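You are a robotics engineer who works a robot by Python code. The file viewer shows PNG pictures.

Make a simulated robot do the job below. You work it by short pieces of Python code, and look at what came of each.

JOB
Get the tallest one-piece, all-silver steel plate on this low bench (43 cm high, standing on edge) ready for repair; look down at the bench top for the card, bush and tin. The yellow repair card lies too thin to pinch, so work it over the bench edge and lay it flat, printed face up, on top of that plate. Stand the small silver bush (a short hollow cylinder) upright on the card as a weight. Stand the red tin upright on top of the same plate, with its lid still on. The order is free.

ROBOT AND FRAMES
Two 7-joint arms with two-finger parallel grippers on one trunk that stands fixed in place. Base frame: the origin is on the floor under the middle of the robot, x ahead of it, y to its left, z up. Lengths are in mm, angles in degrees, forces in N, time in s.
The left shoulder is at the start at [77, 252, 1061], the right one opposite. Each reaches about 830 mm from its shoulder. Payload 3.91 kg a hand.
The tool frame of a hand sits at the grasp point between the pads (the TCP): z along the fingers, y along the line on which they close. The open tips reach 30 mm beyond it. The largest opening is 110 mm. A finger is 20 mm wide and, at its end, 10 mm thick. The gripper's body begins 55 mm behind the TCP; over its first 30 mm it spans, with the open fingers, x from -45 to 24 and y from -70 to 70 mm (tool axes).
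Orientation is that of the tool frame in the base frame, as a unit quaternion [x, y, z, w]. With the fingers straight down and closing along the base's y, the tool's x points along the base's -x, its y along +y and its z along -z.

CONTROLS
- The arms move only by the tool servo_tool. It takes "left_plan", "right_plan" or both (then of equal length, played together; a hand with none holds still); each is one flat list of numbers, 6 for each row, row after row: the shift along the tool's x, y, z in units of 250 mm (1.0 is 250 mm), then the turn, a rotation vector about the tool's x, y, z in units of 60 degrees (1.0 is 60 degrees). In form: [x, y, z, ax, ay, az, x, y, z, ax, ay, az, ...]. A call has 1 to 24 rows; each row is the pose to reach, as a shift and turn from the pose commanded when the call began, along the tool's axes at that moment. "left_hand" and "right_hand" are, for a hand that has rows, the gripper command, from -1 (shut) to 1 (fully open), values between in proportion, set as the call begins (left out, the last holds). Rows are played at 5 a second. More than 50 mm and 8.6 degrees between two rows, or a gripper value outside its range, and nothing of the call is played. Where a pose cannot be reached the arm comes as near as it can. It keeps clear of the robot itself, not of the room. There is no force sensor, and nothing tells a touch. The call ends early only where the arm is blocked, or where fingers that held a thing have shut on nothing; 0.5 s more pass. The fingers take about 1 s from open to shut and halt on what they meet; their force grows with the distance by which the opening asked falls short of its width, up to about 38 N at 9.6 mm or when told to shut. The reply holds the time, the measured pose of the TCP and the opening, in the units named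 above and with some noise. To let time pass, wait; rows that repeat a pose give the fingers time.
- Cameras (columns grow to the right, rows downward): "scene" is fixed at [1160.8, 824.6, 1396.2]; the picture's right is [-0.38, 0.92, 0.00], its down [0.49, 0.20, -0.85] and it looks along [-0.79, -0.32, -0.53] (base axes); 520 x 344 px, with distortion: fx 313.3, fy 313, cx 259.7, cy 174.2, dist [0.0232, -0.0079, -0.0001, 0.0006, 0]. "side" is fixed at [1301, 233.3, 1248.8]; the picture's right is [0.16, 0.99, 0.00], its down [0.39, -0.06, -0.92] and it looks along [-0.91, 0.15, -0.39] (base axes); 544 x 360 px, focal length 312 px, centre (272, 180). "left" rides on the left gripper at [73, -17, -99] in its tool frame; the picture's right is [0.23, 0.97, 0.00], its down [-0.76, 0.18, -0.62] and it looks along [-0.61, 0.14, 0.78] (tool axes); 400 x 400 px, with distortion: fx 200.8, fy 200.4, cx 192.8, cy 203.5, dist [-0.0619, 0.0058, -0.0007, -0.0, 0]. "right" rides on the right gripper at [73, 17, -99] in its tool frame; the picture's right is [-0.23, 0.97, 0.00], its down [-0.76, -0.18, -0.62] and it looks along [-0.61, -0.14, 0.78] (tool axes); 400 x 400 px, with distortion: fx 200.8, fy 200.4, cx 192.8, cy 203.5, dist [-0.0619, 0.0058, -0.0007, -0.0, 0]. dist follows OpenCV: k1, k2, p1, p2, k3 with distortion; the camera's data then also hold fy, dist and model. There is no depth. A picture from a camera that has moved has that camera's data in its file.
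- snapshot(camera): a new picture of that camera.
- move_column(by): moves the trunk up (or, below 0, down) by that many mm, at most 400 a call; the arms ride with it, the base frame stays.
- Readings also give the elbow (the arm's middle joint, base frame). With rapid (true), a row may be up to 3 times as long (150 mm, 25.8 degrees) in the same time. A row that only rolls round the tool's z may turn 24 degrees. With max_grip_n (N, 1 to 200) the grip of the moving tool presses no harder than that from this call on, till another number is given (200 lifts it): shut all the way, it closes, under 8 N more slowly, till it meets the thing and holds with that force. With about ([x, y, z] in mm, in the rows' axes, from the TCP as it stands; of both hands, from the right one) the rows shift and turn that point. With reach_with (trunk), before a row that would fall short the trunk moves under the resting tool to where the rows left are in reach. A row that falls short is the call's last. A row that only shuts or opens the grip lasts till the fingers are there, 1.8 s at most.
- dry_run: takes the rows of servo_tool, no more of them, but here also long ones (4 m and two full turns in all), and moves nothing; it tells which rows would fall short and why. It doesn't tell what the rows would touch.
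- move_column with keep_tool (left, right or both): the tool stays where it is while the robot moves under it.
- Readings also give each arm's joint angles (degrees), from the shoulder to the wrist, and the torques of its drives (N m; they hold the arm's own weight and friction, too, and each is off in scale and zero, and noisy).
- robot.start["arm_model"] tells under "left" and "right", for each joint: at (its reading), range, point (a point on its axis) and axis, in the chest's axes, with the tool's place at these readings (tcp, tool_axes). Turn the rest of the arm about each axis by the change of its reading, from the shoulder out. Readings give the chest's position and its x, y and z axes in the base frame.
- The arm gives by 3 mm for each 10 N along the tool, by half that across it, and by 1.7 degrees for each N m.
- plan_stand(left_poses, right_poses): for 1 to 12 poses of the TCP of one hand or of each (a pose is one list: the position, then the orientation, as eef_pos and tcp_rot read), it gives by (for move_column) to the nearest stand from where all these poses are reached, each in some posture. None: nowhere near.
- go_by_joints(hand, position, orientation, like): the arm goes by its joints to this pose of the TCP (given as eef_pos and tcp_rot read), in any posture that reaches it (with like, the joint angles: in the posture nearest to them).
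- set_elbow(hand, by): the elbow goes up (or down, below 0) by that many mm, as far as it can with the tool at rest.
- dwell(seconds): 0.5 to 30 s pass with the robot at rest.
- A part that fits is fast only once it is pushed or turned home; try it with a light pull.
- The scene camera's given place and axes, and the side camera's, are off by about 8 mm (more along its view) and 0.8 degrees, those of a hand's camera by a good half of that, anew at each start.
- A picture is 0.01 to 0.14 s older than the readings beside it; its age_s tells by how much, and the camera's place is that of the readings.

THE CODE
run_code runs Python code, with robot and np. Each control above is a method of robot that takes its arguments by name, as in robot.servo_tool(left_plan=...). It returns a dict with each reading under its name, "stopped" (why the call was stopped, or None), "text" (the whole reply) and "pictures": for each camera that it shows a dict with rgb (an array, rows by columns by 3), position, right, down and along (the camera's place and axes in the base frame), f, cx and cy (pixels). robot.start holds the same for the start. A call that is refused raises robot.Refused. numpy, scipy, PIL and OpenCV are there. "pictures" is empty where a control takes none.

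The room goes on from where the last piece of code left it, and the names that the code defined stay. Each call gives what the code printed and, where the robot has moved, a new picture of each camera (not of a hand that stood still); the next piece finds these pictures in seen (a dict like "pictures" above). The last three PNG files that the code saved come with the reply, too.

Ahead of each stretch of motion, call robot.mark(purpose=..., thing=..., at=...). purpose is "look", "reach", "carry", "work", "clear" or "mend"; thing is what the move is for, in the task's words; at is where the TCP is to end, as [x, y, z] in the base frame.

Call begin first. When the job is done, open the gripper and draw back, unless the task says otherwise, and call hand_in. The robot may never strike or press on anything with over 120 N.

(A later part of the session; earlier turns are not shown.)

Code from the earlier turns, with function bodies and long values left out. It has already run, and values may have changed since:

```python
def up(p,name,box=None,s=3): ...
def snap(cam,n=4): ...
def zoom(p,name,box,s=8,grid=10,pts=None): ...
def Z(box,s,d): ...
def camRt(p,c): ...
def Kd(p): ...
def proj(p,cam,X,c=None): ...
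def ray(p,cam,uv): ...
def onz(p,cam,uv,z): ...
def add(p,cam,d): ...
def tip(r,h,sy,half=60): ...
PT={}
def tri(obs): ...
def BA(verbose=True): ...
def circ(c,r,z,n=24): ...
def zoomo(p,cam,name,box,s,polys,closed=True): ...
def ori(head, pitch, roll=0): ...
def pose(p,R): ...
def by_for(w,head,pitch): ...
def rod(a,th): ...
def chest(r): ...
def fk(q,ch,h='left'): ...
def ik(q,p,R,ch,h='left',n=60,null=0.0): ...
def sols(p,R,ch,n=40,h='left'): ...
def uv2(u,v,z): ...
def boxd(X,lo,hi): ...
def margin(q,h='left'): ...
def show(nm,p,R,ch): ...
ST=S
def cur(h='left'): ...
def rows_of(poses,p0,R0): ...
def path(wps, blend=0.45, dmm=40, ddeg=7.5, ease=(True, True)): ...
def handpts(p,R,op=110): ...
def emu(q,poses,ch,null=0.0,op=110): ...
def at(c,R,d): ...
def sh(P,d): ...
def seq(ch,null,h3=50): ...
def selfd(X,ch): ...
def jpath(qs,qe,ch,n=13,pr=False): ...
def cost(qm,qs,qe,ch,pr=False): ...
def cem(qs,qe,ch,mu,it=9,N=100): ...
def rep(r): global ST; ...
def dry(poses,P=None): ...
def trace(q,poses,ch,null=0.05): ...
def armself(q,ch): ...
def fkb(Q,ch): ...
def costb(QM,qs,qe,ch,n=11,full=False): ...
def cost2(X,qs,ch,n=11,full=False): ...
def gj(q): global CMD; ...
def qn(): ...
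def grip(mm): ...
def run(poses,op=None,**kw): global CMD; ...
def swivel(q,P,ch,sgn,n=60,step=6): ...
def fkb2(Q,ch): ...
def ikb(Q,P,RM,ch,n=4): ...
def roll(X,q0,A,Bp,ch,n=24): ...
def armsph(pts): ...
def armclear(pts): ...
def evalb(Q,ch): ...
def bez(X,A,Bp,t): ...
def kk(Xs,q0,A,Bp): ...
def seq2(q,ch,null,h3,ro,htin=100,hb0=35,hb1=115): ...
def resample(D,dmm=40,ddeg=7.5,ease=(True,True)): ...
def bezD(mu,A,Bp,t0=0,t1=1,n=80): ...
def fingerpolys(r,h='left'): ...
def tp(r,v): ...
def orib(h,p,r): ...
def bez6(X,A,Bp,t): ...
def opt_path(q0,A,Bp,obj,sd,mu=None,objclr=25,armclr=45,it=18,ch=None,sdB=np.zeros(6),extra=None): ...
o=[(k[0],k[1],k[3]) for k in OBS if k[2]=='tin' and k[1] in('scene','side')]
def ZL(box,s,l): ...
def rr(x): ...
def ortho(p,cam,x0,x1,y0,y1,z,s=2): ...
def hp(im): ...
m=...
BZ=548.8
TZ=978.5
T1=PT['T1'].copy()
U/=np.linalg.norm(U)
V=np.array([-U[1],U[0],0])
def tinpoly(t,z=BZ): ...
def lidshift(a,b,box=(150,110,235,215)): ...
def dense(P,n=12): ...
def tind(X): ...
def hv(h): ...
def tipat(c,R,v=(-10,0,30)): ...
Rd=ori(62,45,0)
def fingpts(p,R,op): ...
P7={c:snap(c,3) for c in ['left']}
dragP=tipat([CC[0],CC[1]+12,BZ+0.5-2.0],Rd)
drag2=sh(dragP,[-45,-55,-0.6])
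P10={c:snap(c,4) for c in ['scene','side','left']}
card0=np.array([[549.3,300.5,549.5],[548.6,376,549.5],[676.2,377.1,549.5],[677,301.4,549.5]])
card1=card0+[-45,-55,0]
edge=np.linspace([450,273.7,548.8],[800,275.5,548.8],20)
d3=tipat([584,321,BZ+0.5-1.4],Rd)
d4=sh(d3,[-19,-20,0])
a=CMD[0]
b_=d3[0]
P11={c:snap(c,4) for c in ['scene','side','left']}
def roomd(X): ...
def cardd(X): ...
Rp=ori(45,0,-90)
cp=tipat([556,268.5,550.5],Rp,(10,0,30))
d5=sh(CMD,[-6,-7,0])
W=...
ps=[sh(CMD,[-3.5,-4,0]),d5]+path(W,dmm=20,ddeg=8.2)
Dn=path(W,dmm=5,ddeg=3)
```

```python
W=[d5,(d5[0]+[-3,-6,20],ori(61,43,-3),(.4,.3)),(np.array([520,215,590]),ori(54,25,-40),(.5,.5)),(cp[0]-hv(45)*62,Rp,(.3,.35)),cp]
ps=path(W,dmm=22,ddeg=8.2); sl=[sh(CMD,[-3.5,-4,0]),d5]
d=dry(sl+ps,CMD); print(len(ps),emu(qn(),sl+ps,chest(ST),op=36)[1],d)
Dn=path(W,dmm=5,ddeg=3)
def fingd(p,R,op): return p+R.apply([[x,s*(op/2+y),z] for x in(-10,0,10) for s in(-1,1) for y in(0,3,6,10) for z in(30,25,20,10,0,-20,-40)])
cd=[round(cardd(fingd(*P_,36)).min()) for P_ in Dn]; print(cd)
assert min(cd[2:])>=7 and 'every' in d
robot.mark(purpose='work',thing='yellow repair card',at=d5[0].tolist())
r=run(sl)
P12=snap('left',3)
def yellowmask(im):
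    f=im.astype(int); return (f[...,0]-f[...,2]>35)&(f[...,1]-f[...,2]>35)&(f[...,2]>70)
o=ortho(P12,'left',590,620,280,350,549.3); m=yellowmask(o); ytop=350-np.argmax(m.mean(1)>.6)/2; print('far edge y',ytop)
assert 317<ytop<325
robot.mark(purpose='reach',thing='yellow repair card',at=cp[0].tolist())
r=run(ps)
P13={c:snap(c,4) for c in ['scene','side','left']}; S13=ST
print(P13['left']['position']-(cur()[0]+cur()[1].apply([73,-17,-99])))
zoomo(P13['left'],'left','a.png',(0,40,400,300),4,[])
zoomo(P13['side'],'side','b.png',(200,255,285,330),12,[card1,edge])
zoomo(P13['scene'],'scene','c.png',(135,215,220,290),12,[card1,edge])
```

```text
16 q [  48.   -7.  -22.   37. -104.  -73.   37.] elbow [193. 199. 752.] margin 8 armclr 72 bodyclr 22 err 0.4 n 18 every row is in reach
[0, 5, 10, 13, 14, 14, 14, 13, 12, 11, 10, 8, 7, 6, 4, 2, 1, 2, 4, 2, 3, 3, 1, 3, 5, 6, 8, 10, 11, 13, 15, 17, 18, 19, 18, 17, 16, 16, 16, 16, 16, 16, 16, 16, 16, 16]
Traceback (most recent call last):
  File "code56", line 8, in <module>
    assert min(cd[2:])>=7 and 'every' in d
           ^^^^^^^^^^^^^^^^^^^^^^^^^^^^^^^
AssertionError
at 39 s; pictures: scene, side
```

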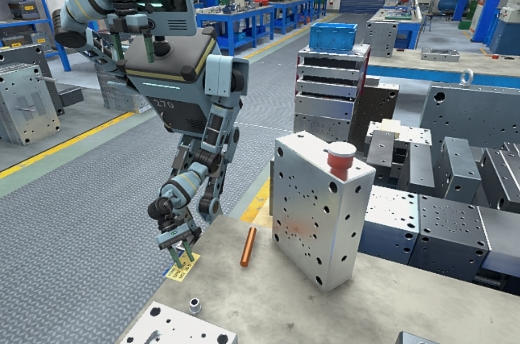

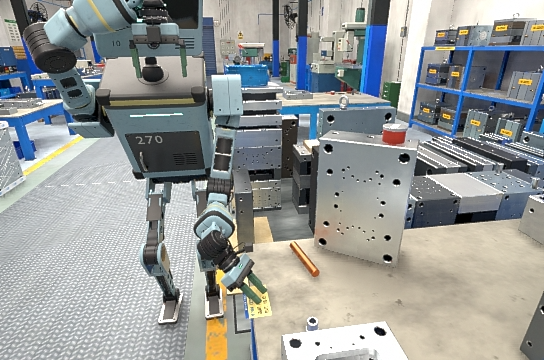

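```python
W=[d5,(d5[0]+[-3,-6,20],ori(61,43,-3),(.4,.3)),(np.array([515,190,595]),ori(54,25,-36),(.5,.5)),(cp[0]-hv(45)*62,Rp,(.3,.35)),cp]
ps=path(W,dmm=24,ddeg=8.2)
d=dry(sl+ps,CMD); print(len(ps),emu(qn(),sl+ps,chest(ST),op=36)[1],d)
Dn=path(W,dmm=5,ddeg=3)
cd=[round(cardd(fingd(*P_,36)).min()) for P_ in Dn]; print(cd)
assert min(cd[2:])>=8 and 'every' in d
robot.mark(purpose='work',thing='yellow repair card',at=d5[0].tolist())
r=run(sl)
P12=snap('left',3)
def yellowmask(im):
    f=im.astype(int); return (f[...,0]-f[...,2]>35)&(f[...,1]-f[...,2]>35)&(f[...,2]>70)
o=ortho(P12,'left',600,622,280,350,549.3); m=yellowmask(o); ytop=350-np.argmax(m.mean(1)>.6)/2; print('far edge y',ytop)
assert 317<ytop<325
robot.mark(purpose='reach',thing='yellow repair card',at=cp[0].tolist())
r=run(ps)
P13={c:snap(c,4) for c in ['scene','side','left']}; S13=ST
print(P13['left']['position']-(cur()[0]+cur()[1].apply([73,-17,-99])))
zoomo(P13['left'],'left','a.png',(0,40,400,300),4,[])
zoomo(P13['side'],'side','b.png',(200,255,285,330),12,[card1,edge])
zoomo(P13['scene'],'scene','c.png',(135,215,220,290),12,[card1,edge])
```

```text
16 q [  48.   -7.  -23.   37. -103.  -73.   37.] elbow [194. 200. 752.] margin 7 armclr 72 bodyclr 22 err 0.1 n 18 every row is in reach
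[0, 5, 9, 13, 14, 15, 15, 15, 15, 14, 14, 14, 13, 13, 12, 11, 11, 12, 14, 16, 17, 18, 17, 17, 17, 17, 17, 17, 17, 18, 18, 19, 19, 19, 20, 20, 20, 20, 19, 18, 17, 16, 16, 16, 16, 16, 16, 16, 16, 16, 16]
stop: None | t 39.6 tcp [554.1 281.4 577.6] head 61.8 pitch 44.4 open 35.8 q [46.2, -11.6, 0.0, 73.8, -54.4, -71.0, -106.5] elbow [184.2, 184.6, 752.0] chest [60.0, 0.3, 1071.7] tq [8.75, -5.14, -1.0, 5.34, 0.34, -0.3, 0.06]
   err [ 1.7 -0.1  1.4] [-0.18, 0.59, -0.11]
far edge y 321.5
stop: None | t 43.2 tcp [541.9 239.5 550.9] head 44.9 pitch -0.2 open 35.8 q [49.2, -4.7, -30.1, 37.9, -95.3, -75.4, 36.5] elbow [197.7, 209.3, 751.6] chest [61.4, 0.7, 1070.9] tq [9.8, -3.61, 0.87, 5.68, -0.68, -0.75, -0.13]
   err [ 0.  -0.7  0.4] [-0.21, -0.08, -0.09]
[-0.2  0.7 -0.7]
at 43 s; pictures: scene, left, side, a.png, b.png, c.png
```

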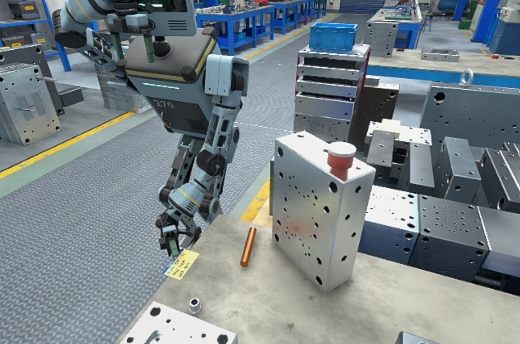

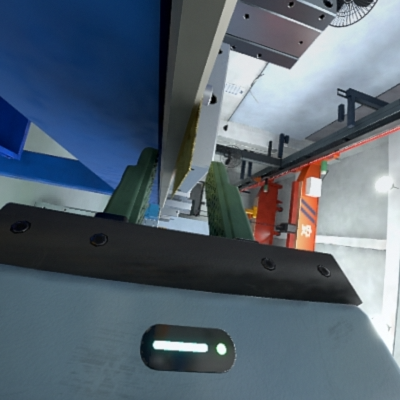

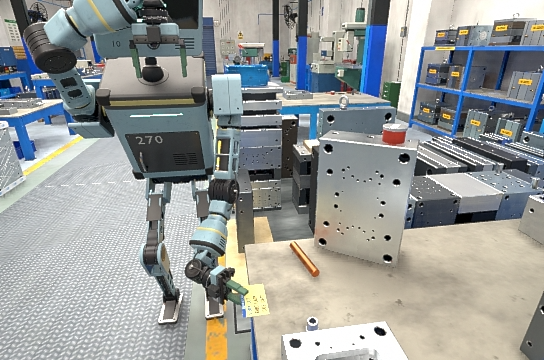

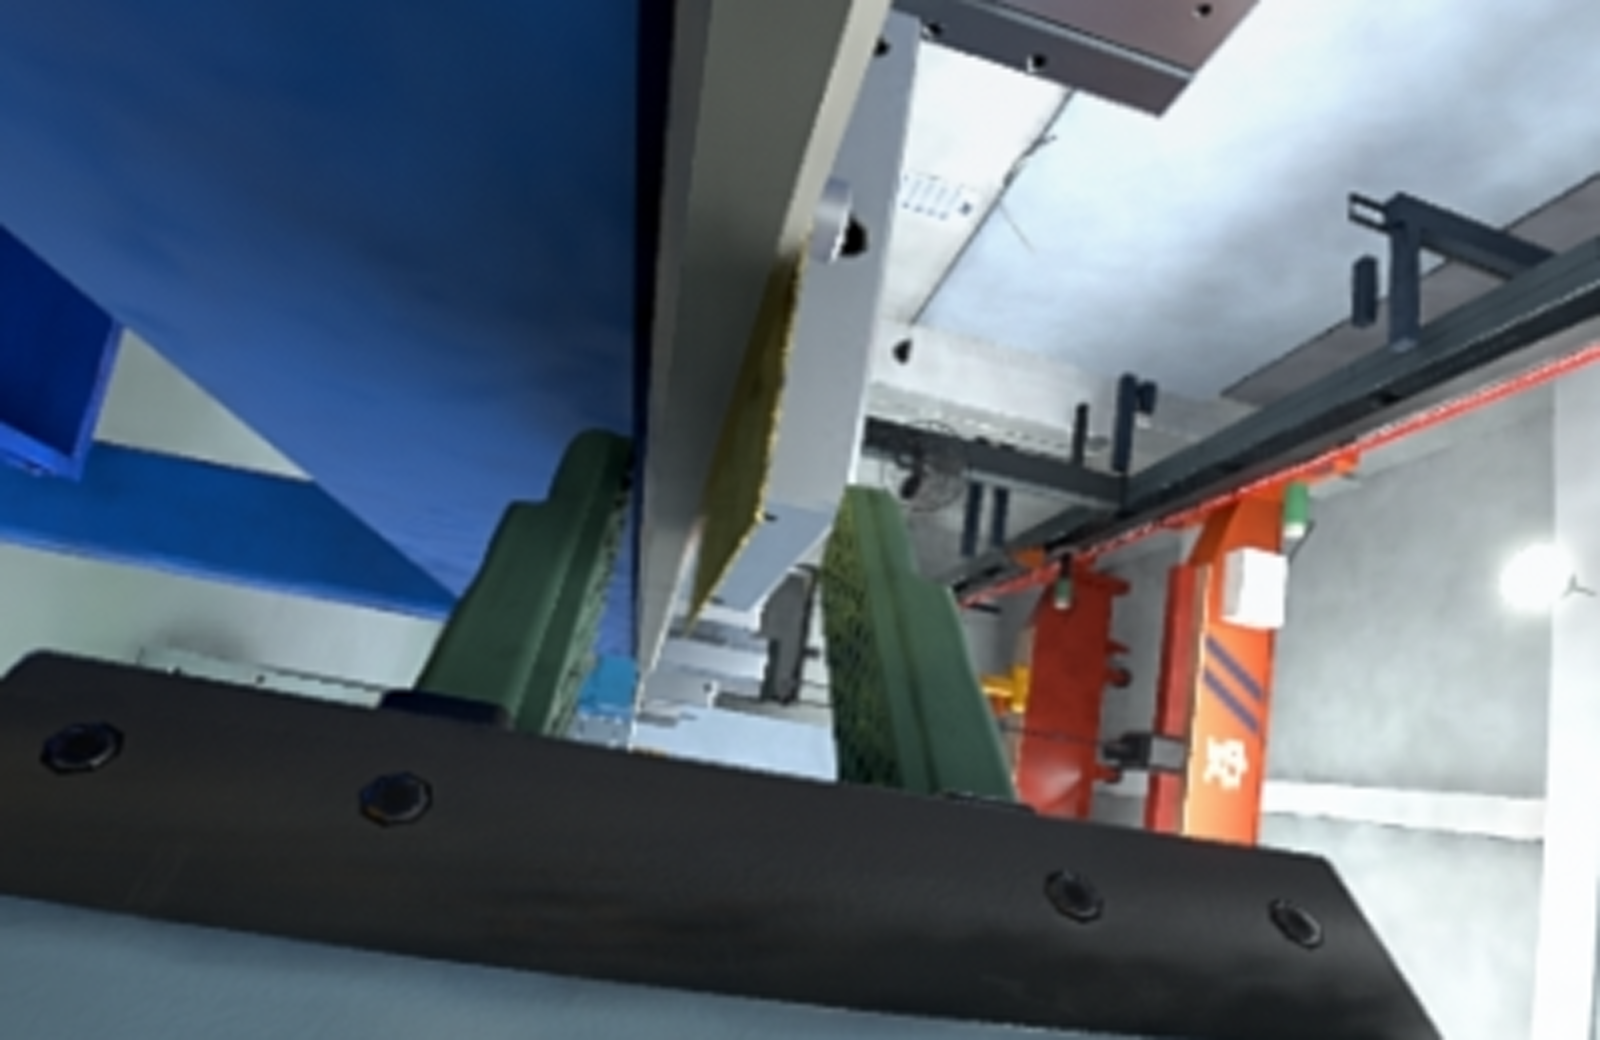

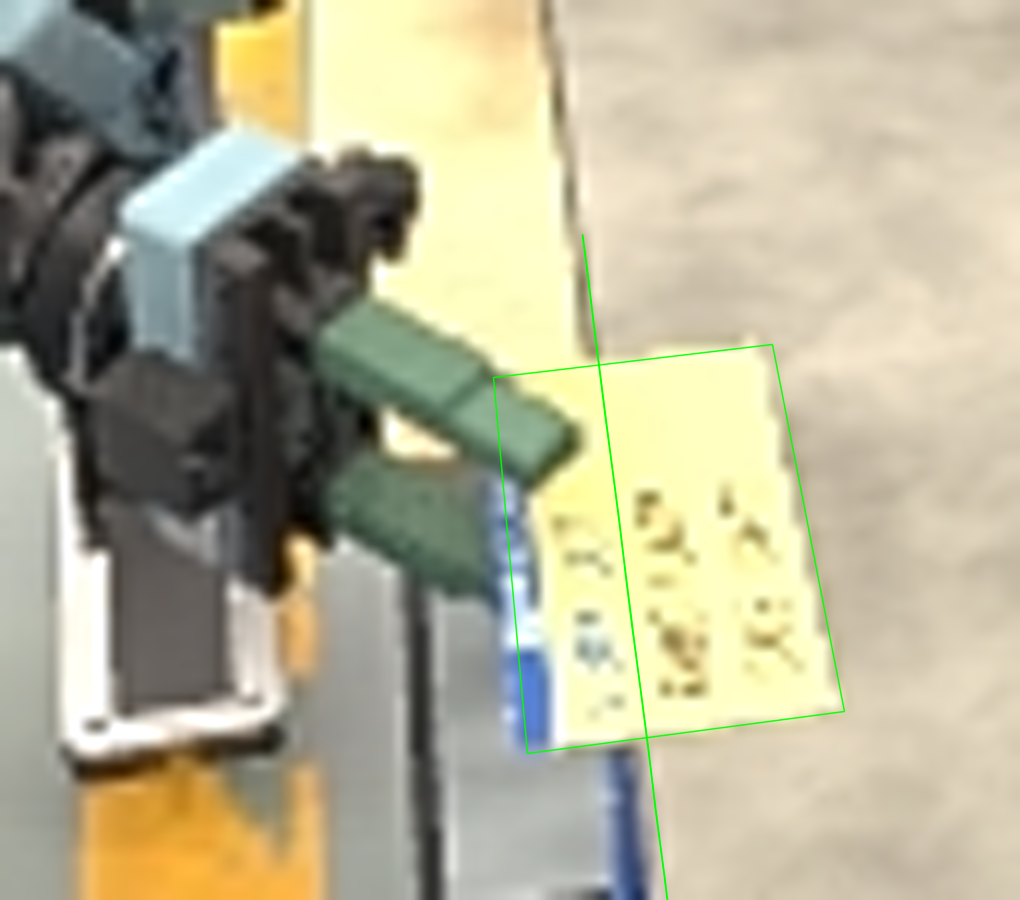

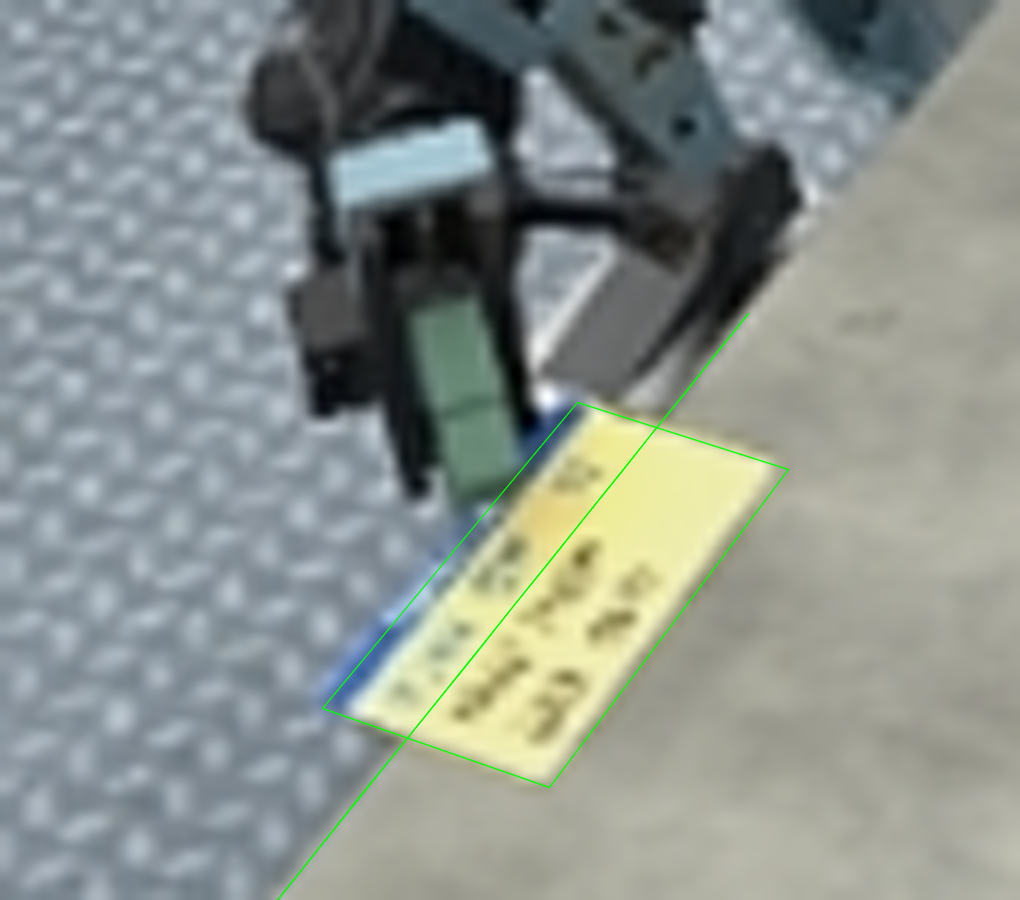

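```python
for nm,uv,z in (('up',(520,646),978.5),('up',(900,622),978.5),('lo',(520,672),975.5),('lo',(900,648),975.5),('lo',(60,711),975.5),('far',(300,321),978.5)):
    p=onz(P7['left'],'left',(uv[0]/4-.5,uv[1]/4-.5),z); print(nm,round((p-T1)@U,1),round((p-T1)@V,1))
cp2=sh(CMD,[0,-6,-0.3])
robot.mark(purpose='reach',thing='yellow repair card',at=cp2[0].tolist())
r=run([cp2],0,max_grip_n=36)
P14={c:snap(c,4) for c in ['scene','side','left']}; S14=ST
zoomo(P14['left'],'left','a.png',(100,60,300,260),5,[])
zoomo(P14['side'],'side','b.png',(200,255,285,330),12,[card1,edge])
zoomo(P14['scene'],'scene','c.png',(135,215,220,290),12,[card1,edge])
```

```text
up 166.5 4.2
up 259.3 4.6
lo 165.9 -0.5
lo 258.4 -1.3
lo 78.4 -0.8
far 120.4 121.8
stop: None | t 44.1 tcp [542.6 234.  551.4] head 44.9 pitch -0.2 open 0.3 q [49.6, -5.5, -30.2, 36.9, -95.5, -75.9, 36.8] elbow [199.3, 206.7, 753.8] chest [61.3, 0.7, 1070.9] tq [9.98, -3.98, 0.74, 5.7, -0.76, -0.76, -0.04]
   err [ 0.7 -0.2  1.2] [-0.21, -0.08, -0.09]
at 44 s; pictures: scene, left, side, a.png, b.png, c.png
```

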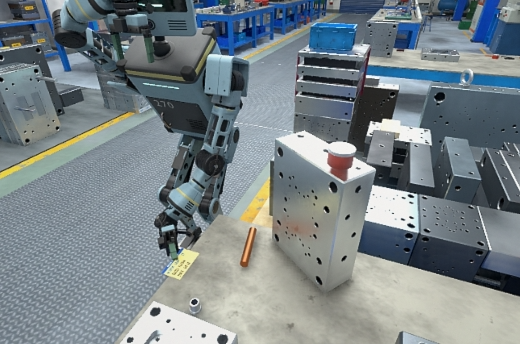

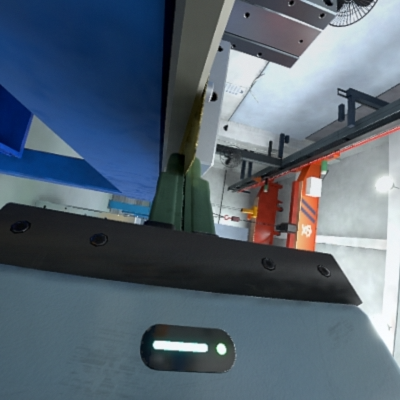

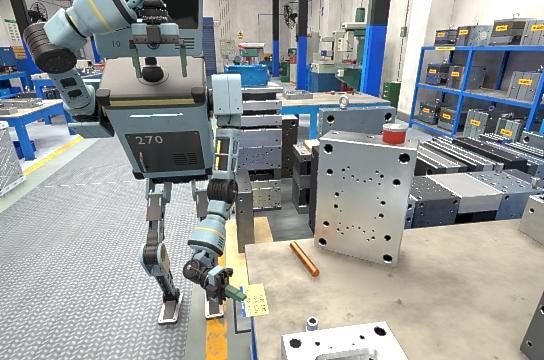

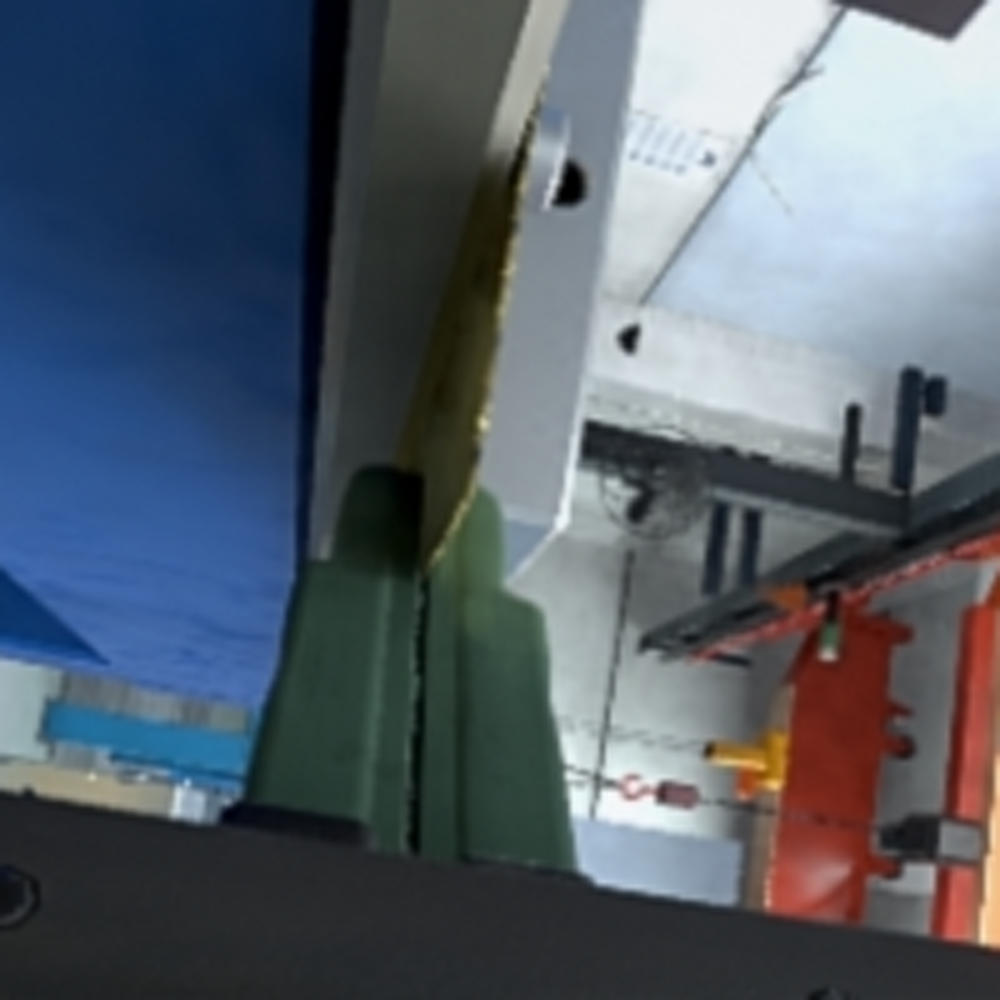

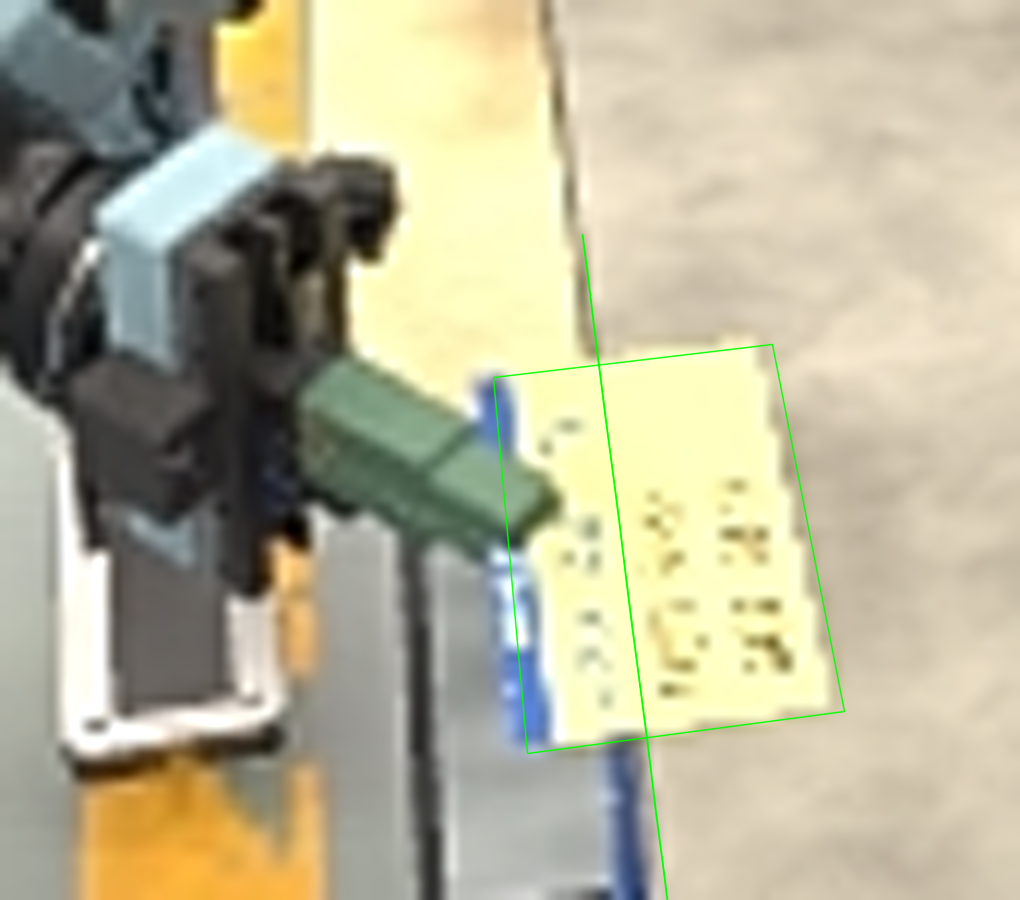

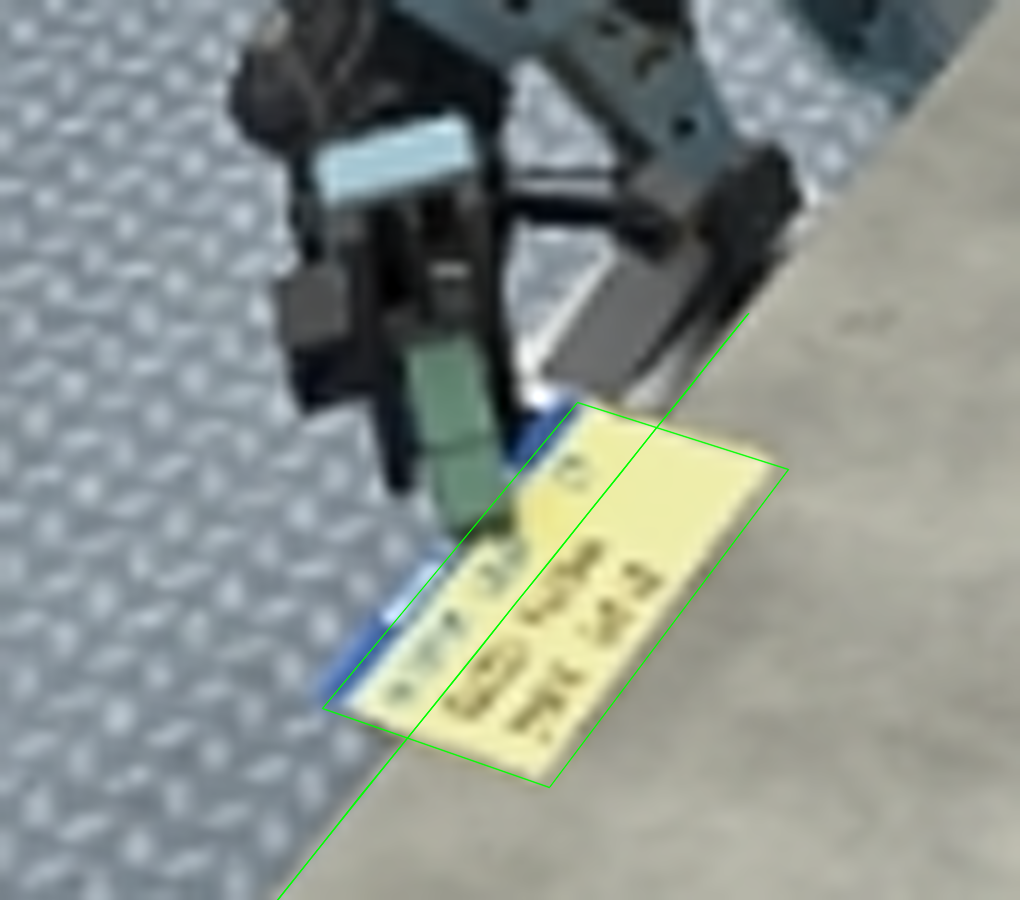

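```python
sc_=Z((135,215),12,dict(A=(560,397),B=(775,458),C=(536,777),D=(312,693))); si_=Z((200,255),12,dict(A=(474,378),B=(754,345),C=(827,706),D=(511,748)))
cw=np.array([(onz(P14['scene'],'scene',sc_[k],550.5)+onz(P14['side'],'side',si_[k],550.5))/2 for k in 'ABCD']); print(cw)
p_,R_=cur(); cardT=R_.inv().apply(cw-p_); cardT[:,1]=0; print(cardT)
ang=np.degrees(np.arctan2(*((cw[3]+cw[2]-cw[0]-cw[1])[[1,0]]))); print(ang)
Rc=ori(100-ang,0,-90); cc=Rc.apply(cardT.mean(0)); fc=Rc.apply([10,0,30])
ct=(uv2(88-cc@U,-4.5-fc@V,TZ+1.6),Rc); print(ct[0],'COM v',(ct[0]+cc-T1)@V)
hovT=sh(ct,-V*14+np.array([0,0,22]))
mid=(np.array([536,282,660]),ori(52,0,-90))
pa=path([CMD,(CMD[0]+[0,6,45],CMD[1]),mid],dmm=24,ddeg=5,ease=(True,False))
pb=path([mid,(np.array([490,500,1040]),ori(96,0,-90),(.35,.5)),hovT],dmm=30,ddeg=6,ease=(False,True))
print(len(pa),len(pb),emu(qn(),pa+pb+[ct],chest(ST),op=0)[1]); d=dry(pa+pb,CMD); print(d)
print([round(roomd(np.r_[handpts(*P_,10),P_[0]+P_[1].apply(dense(cardT,4))]).min()) for P_ in pa+pb])
assert 'every' in d
robot.mark(purpose='carry',thing='yellow repair card',at=ct[0].tolist())
r=run(pa)
P15={c:snap(c,3) for c in ['scene','side','left']}
cn=[cur()[0]+cur()[1].apply(cardT)]
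zoomo(P15['left'],'left','a.png',(100,30,300,230),5,[dense(cn[0])])
zoomo(P15['side'],'side','b.png',(210,225,310,300),10,cn)
zoomo(P15['scene'],'scene','c.png',(135,200,220,275),10,cn)
```

```text
[[505.1 240.4 550.5]
 [503.2 315.8 550.5]
 [630.1 317.7 550.5]
 [630.1 241.9 550.5]]
[[ 31.    0.  -22.1]
 [ 85.8   0.   29.9]
 [ -2.5   0.  121.1]
 [-56.2   0.   67.5]]
0.7696574672536703
[390.1 568.7 980.1] COM v 12.08606712838441
6 19 q [ 51.  12.  16. 120. -79. -88. -50.] elbow [208. 331. 762.] margin 19 armclr 72 bodyclr 20 err 0.2 n 26
every row is in reach
[9, 20, 20, 31, 37, 46, 67, 92, 117, 142, 167, 162, 150, 139, 128, 118, 107, 95, 81, 70, 60, 45, 32, 26, 19]
stop: None | t 45.8 tcp [536.6 281.6 660.5] head 52.0 pitch 0.3 open 0.3 q [38.6, 0.8, -23.2, 76.9, -88.6, -74.6, 7.7] elbow [141.9, 245.4, 732.7] chest [61.4, 0.7, 1070.9] tq [9.0, -2.23, 0.76, 6.96, -1.07, -0.46, -0.01]
   err [ 0.6 -0.4  0.5] [0.31, -0.05, 0.15]
at 46 s; pictures: scene, left, side, a.png, b.png, c.png
```

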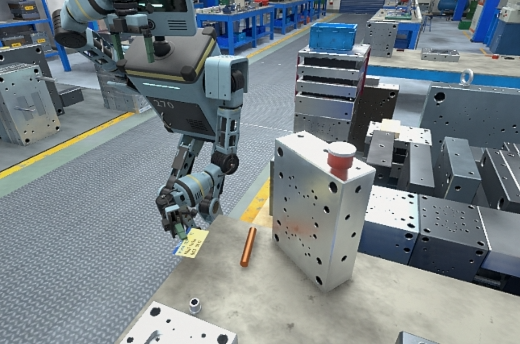

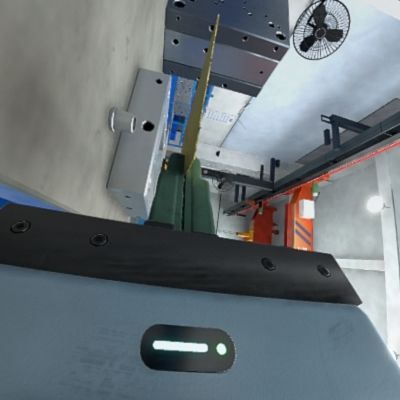

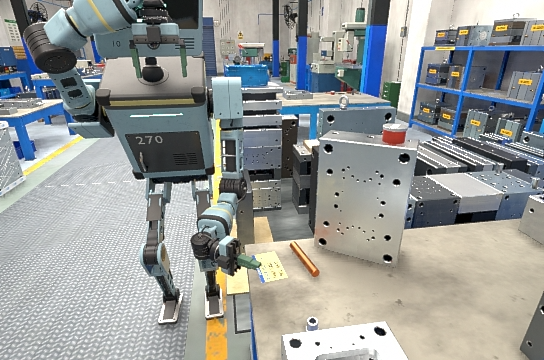

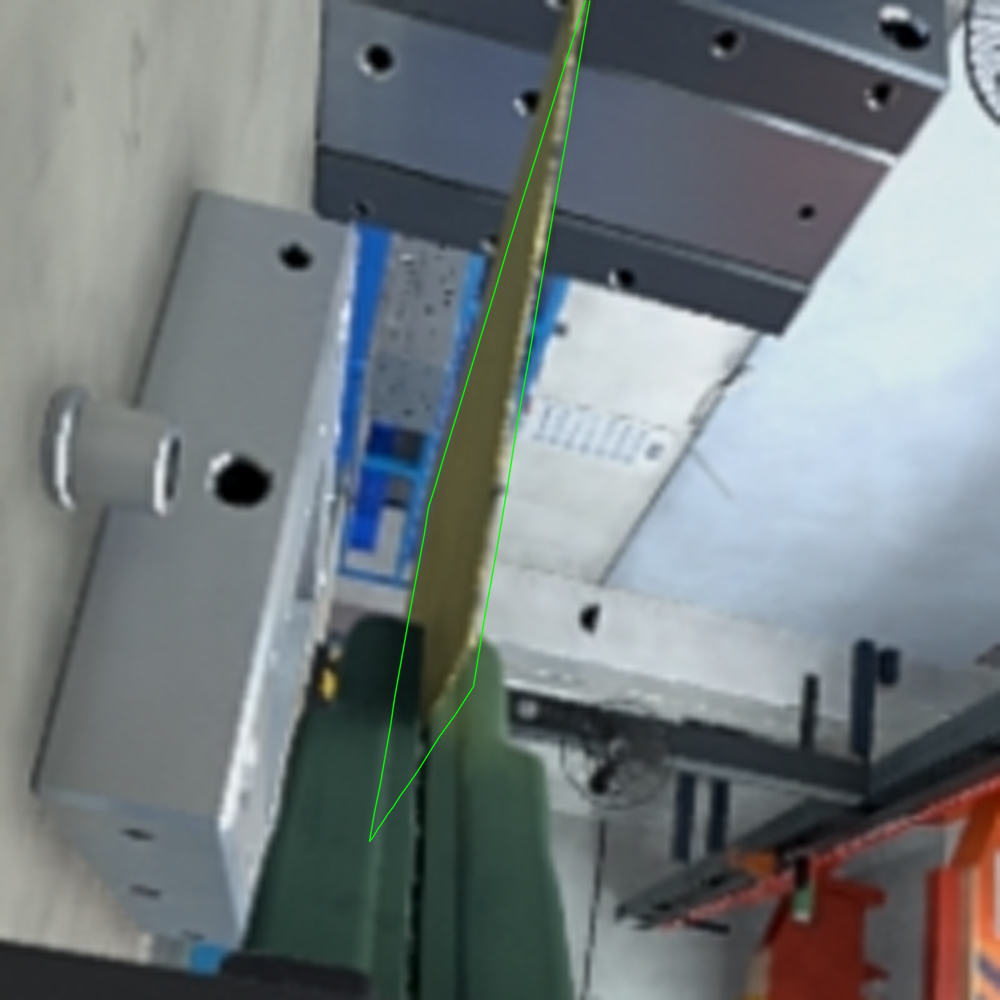

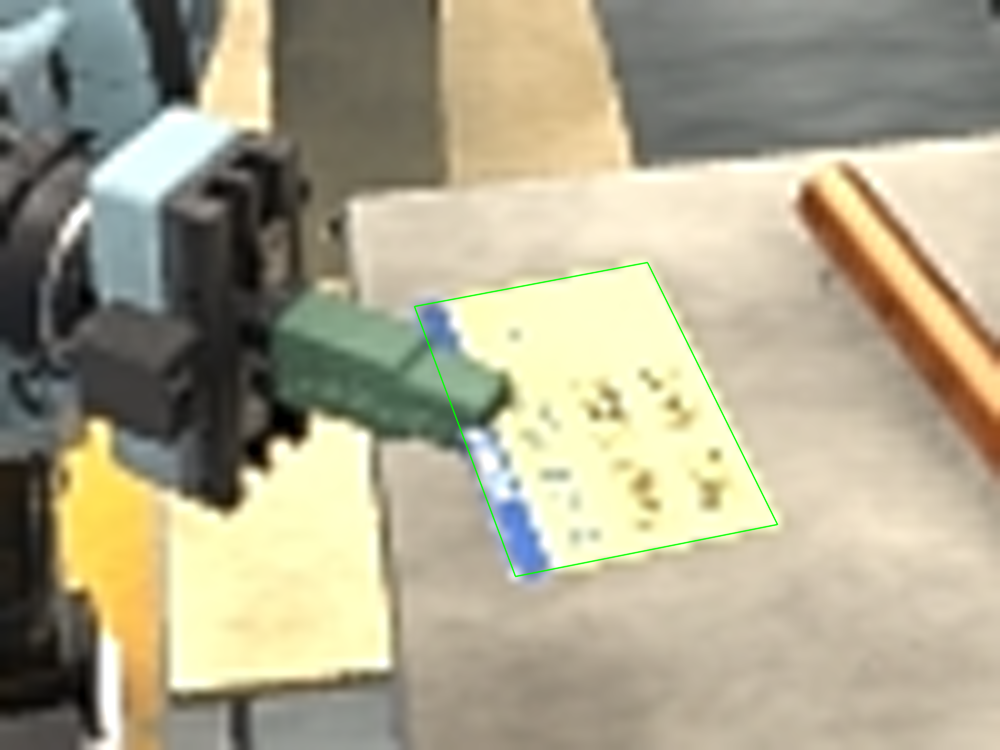

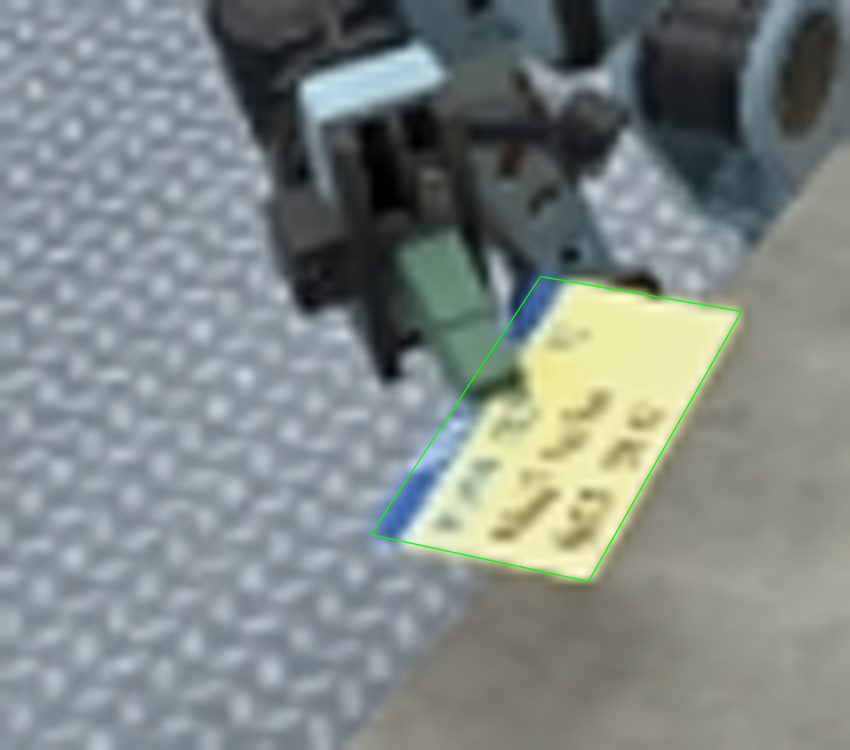

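```python
pb=path([CMD,(np.array([490,500,1040]),ori(96,0,-90),(.35,.5)),hovT],dmm=30,ddeg=6)
d=dry(pb+[ct],CMD); print(d); assert 'every' in d
r=run(pb)
P16={c:snap(c,4) for c in ['scene','side','left']}; S16=ST
print(P16['left']['position']-(cur()[0]+cur()[1].apply([73,-17,-99])))
cn=[cur()[0]+cur()[1].apply(cardT)]
face=[np.linspace(uv2(0,0,974.5),uv2(297,0,974.5),40),np.linspace(uv2(0,0,974.5),uv2(0,0,900),20),np.linspace(uv2(297,0,974.5),uv2(297,0,549),20)]+[uv2((PT[k]-T1)@U,0,PT[k][2])+15*(np.cos(np.linspace(0,6.29,30))[:,None]*U+np.sin(np.linspace(0,6.29,30))[:,None]*[0,0,1]) for k in('f1','f2')]
zoomo(P16['left'],'left','a.png',(0,0,320,260),4,[dense(cn[0])]+face,closed=False)
zoomo(P16['side'],'side','b.png',(290,90,410,175),10,cn)
zoomo(P16['scene'],'scene','c.png',(240,100,365,190),10,cn)
```

```text
every row is in reach
stop: None | t 50.2 tcp [ 401.4  559.7 1002. ] head 99.4 pitch 0.1 open 0.3 q [55.2, 11.5, 14.7, 118.4, -80.3, -88.3, -53.2] elbow [228.7, 326.1, 772.3] chest [59.9, -0.7, 1072.3] tq [10.89, 3.95, 1.01, 5.22, -0.66, 0.5, -0.11]
   err [-0.2 -1.  -0.1] [0.07, 0.18, 0.17]
[-0.4  1.2 -2. ]
at 50 s; pictures: scene, left, side, a.png, b.png, c.png
```

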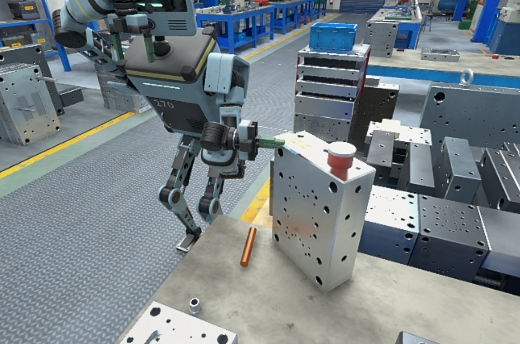

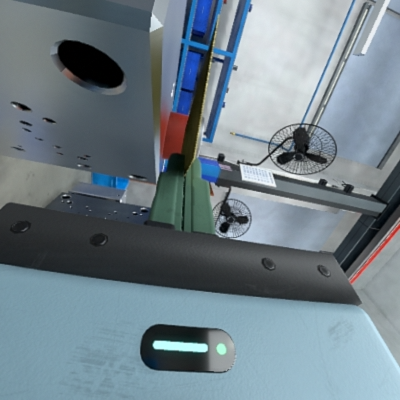

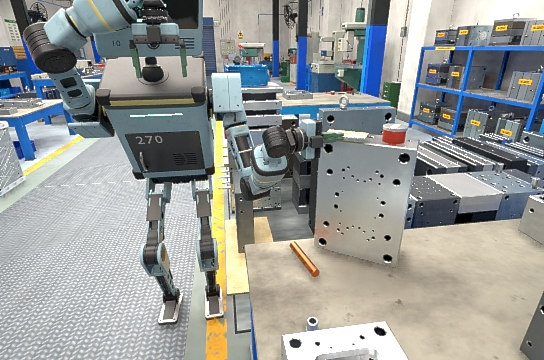

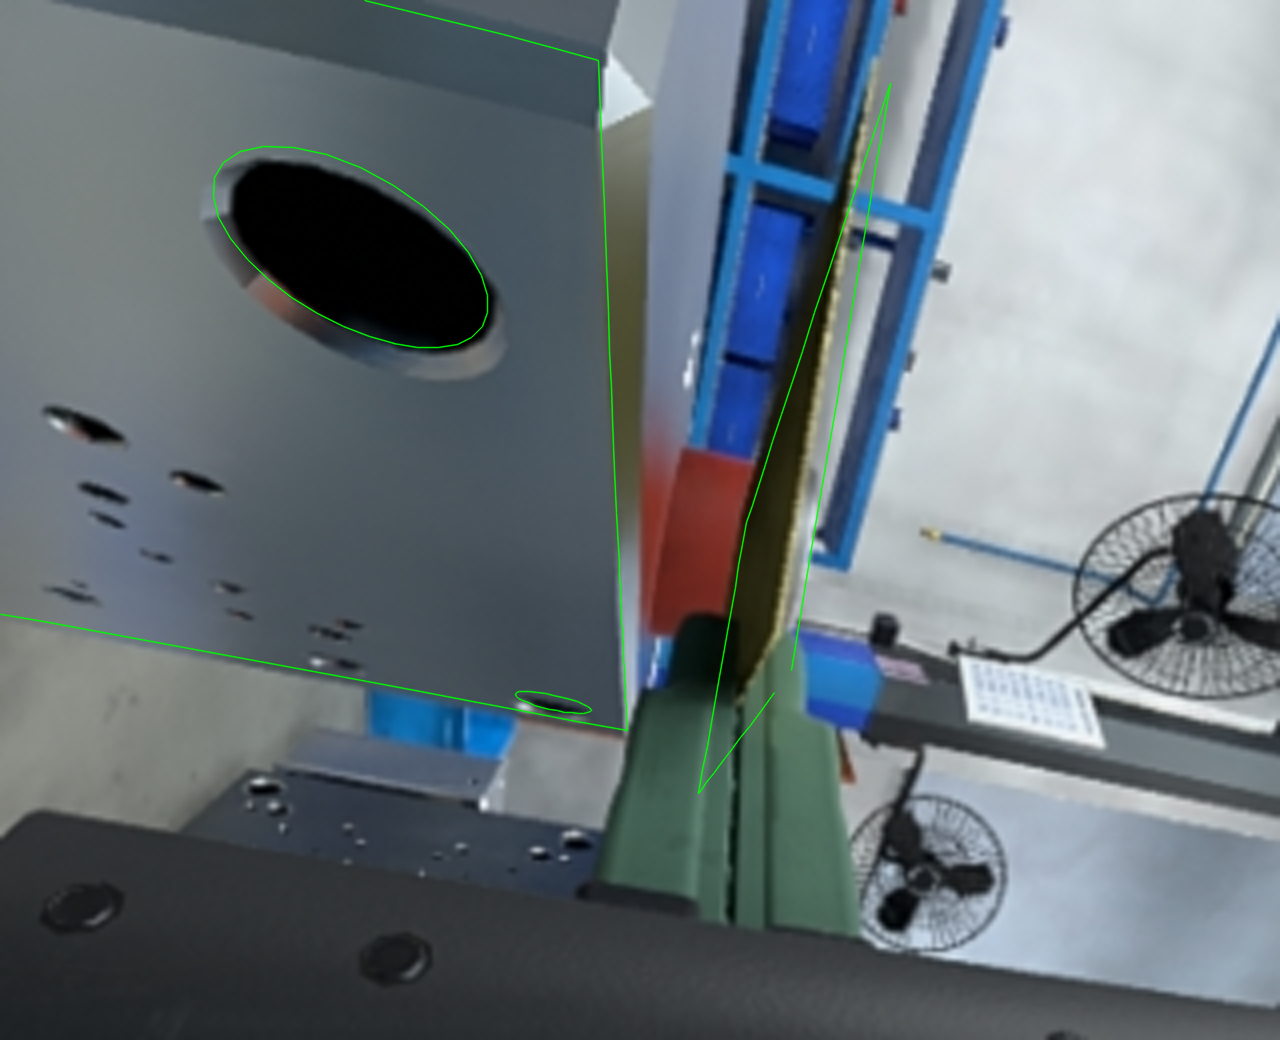

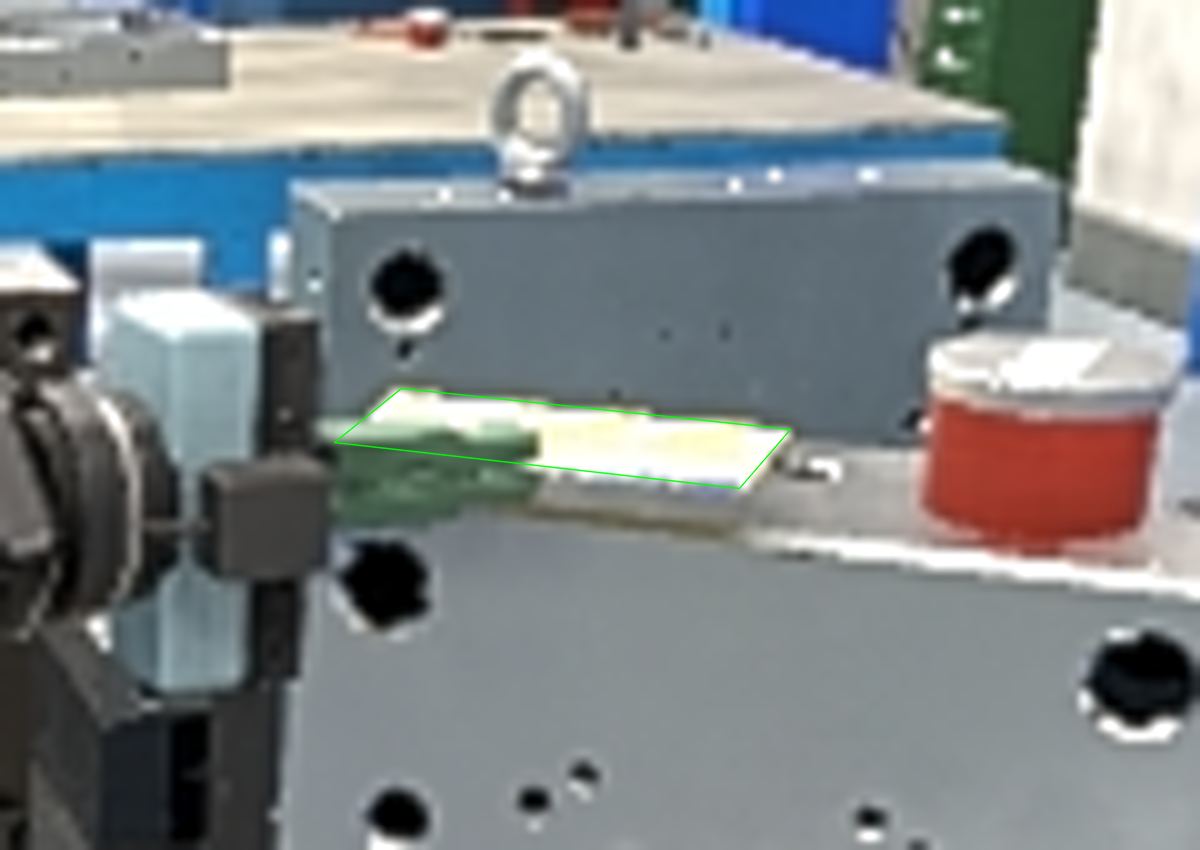

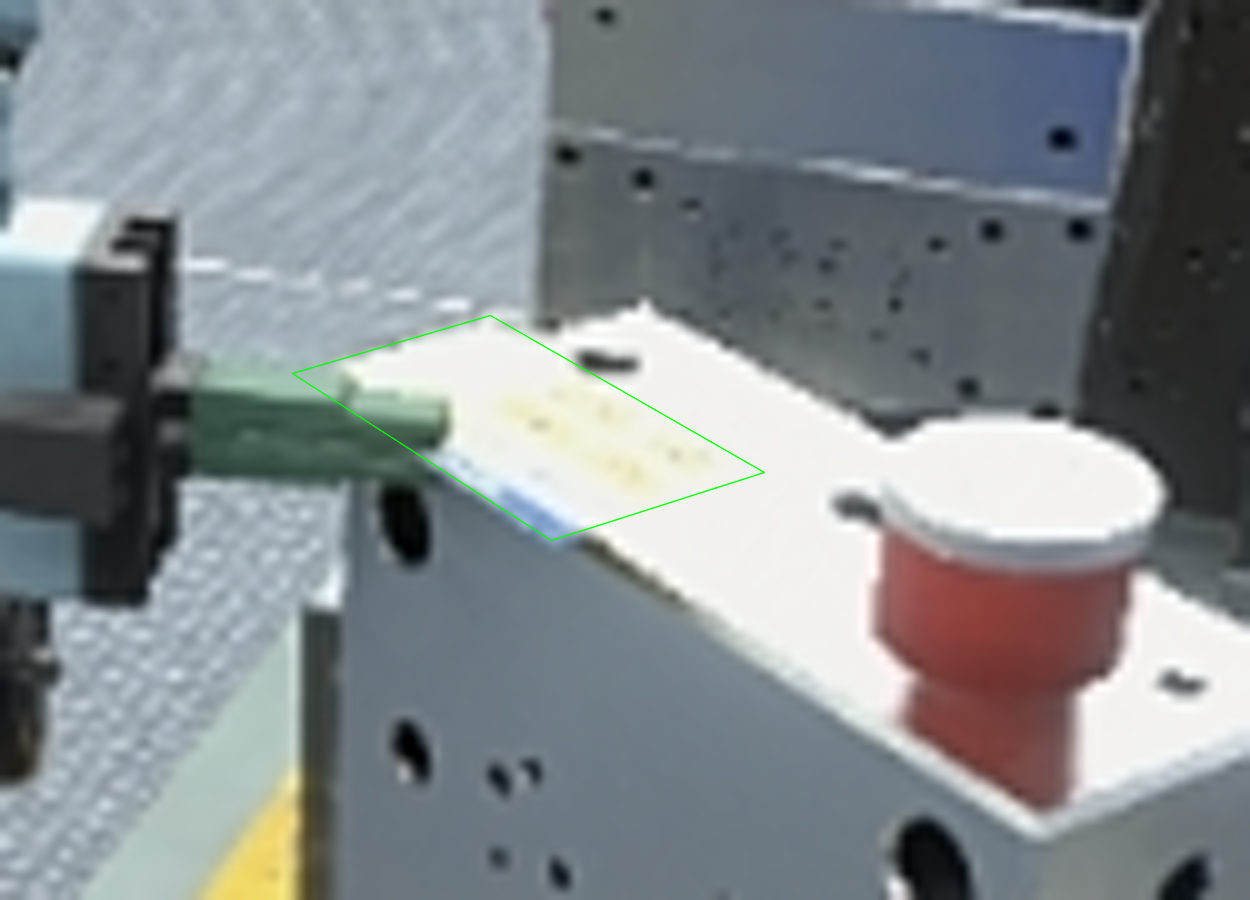

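```python
ct=(np.r_[ct[0][:2],981.0],ct[1])
r=run(path([CMD,sh(ct,[0,0,9]),ct],dmm=12))
P17={c:snap(c,4) for c in ['scene','side','left']}; S17=ST
print(P17['left']['position']-(cur()[0]+cur()[1].apply([73,-17,-99])))
cn=[cur()[0]+cur()[1].apply(cardT)]; print(np.c_[(cn[0]-T1)@U,(cn[0]-T1)@V,cn[0][:,2]])
zoomo(P17['left'],'left','a.png',(0,0,320,260),4,face,closed=False)
zoomo(P17['side'],'side','b.png',(290,90,410,175),10,cn)
zoomo(P17['scene'],'scene','c.png',(240,100,365,190),10,cn)
```

```text
stop: None | t 51.4 tcp [390.7 569.4 982.7] head 99.4 pitch 0.1 open 0.3 q [51.3, 11.3, 16.8, 119.2, -79.0, -87.1, -50.5] elbow [211.9, 326.5, 762.5] chest [59.9, -0.7, 1072.3] tq [9.88, 4.05, 0.54, 5.55, -0.71, 0.41, -0.03]
   err [0.6 0.7 1.7] [0.07, 0.18, 0.17]
[-1.   0.  -2.7]
[[ 26.5 -26.1 982.8]
 [ 25.1  49.4 982.9]
 [152.   50.4 982.6]
 [151.5 -25.5 982.5]]
at 51 s; pictures: scene, left, side, a.png, b.png, c.png
```

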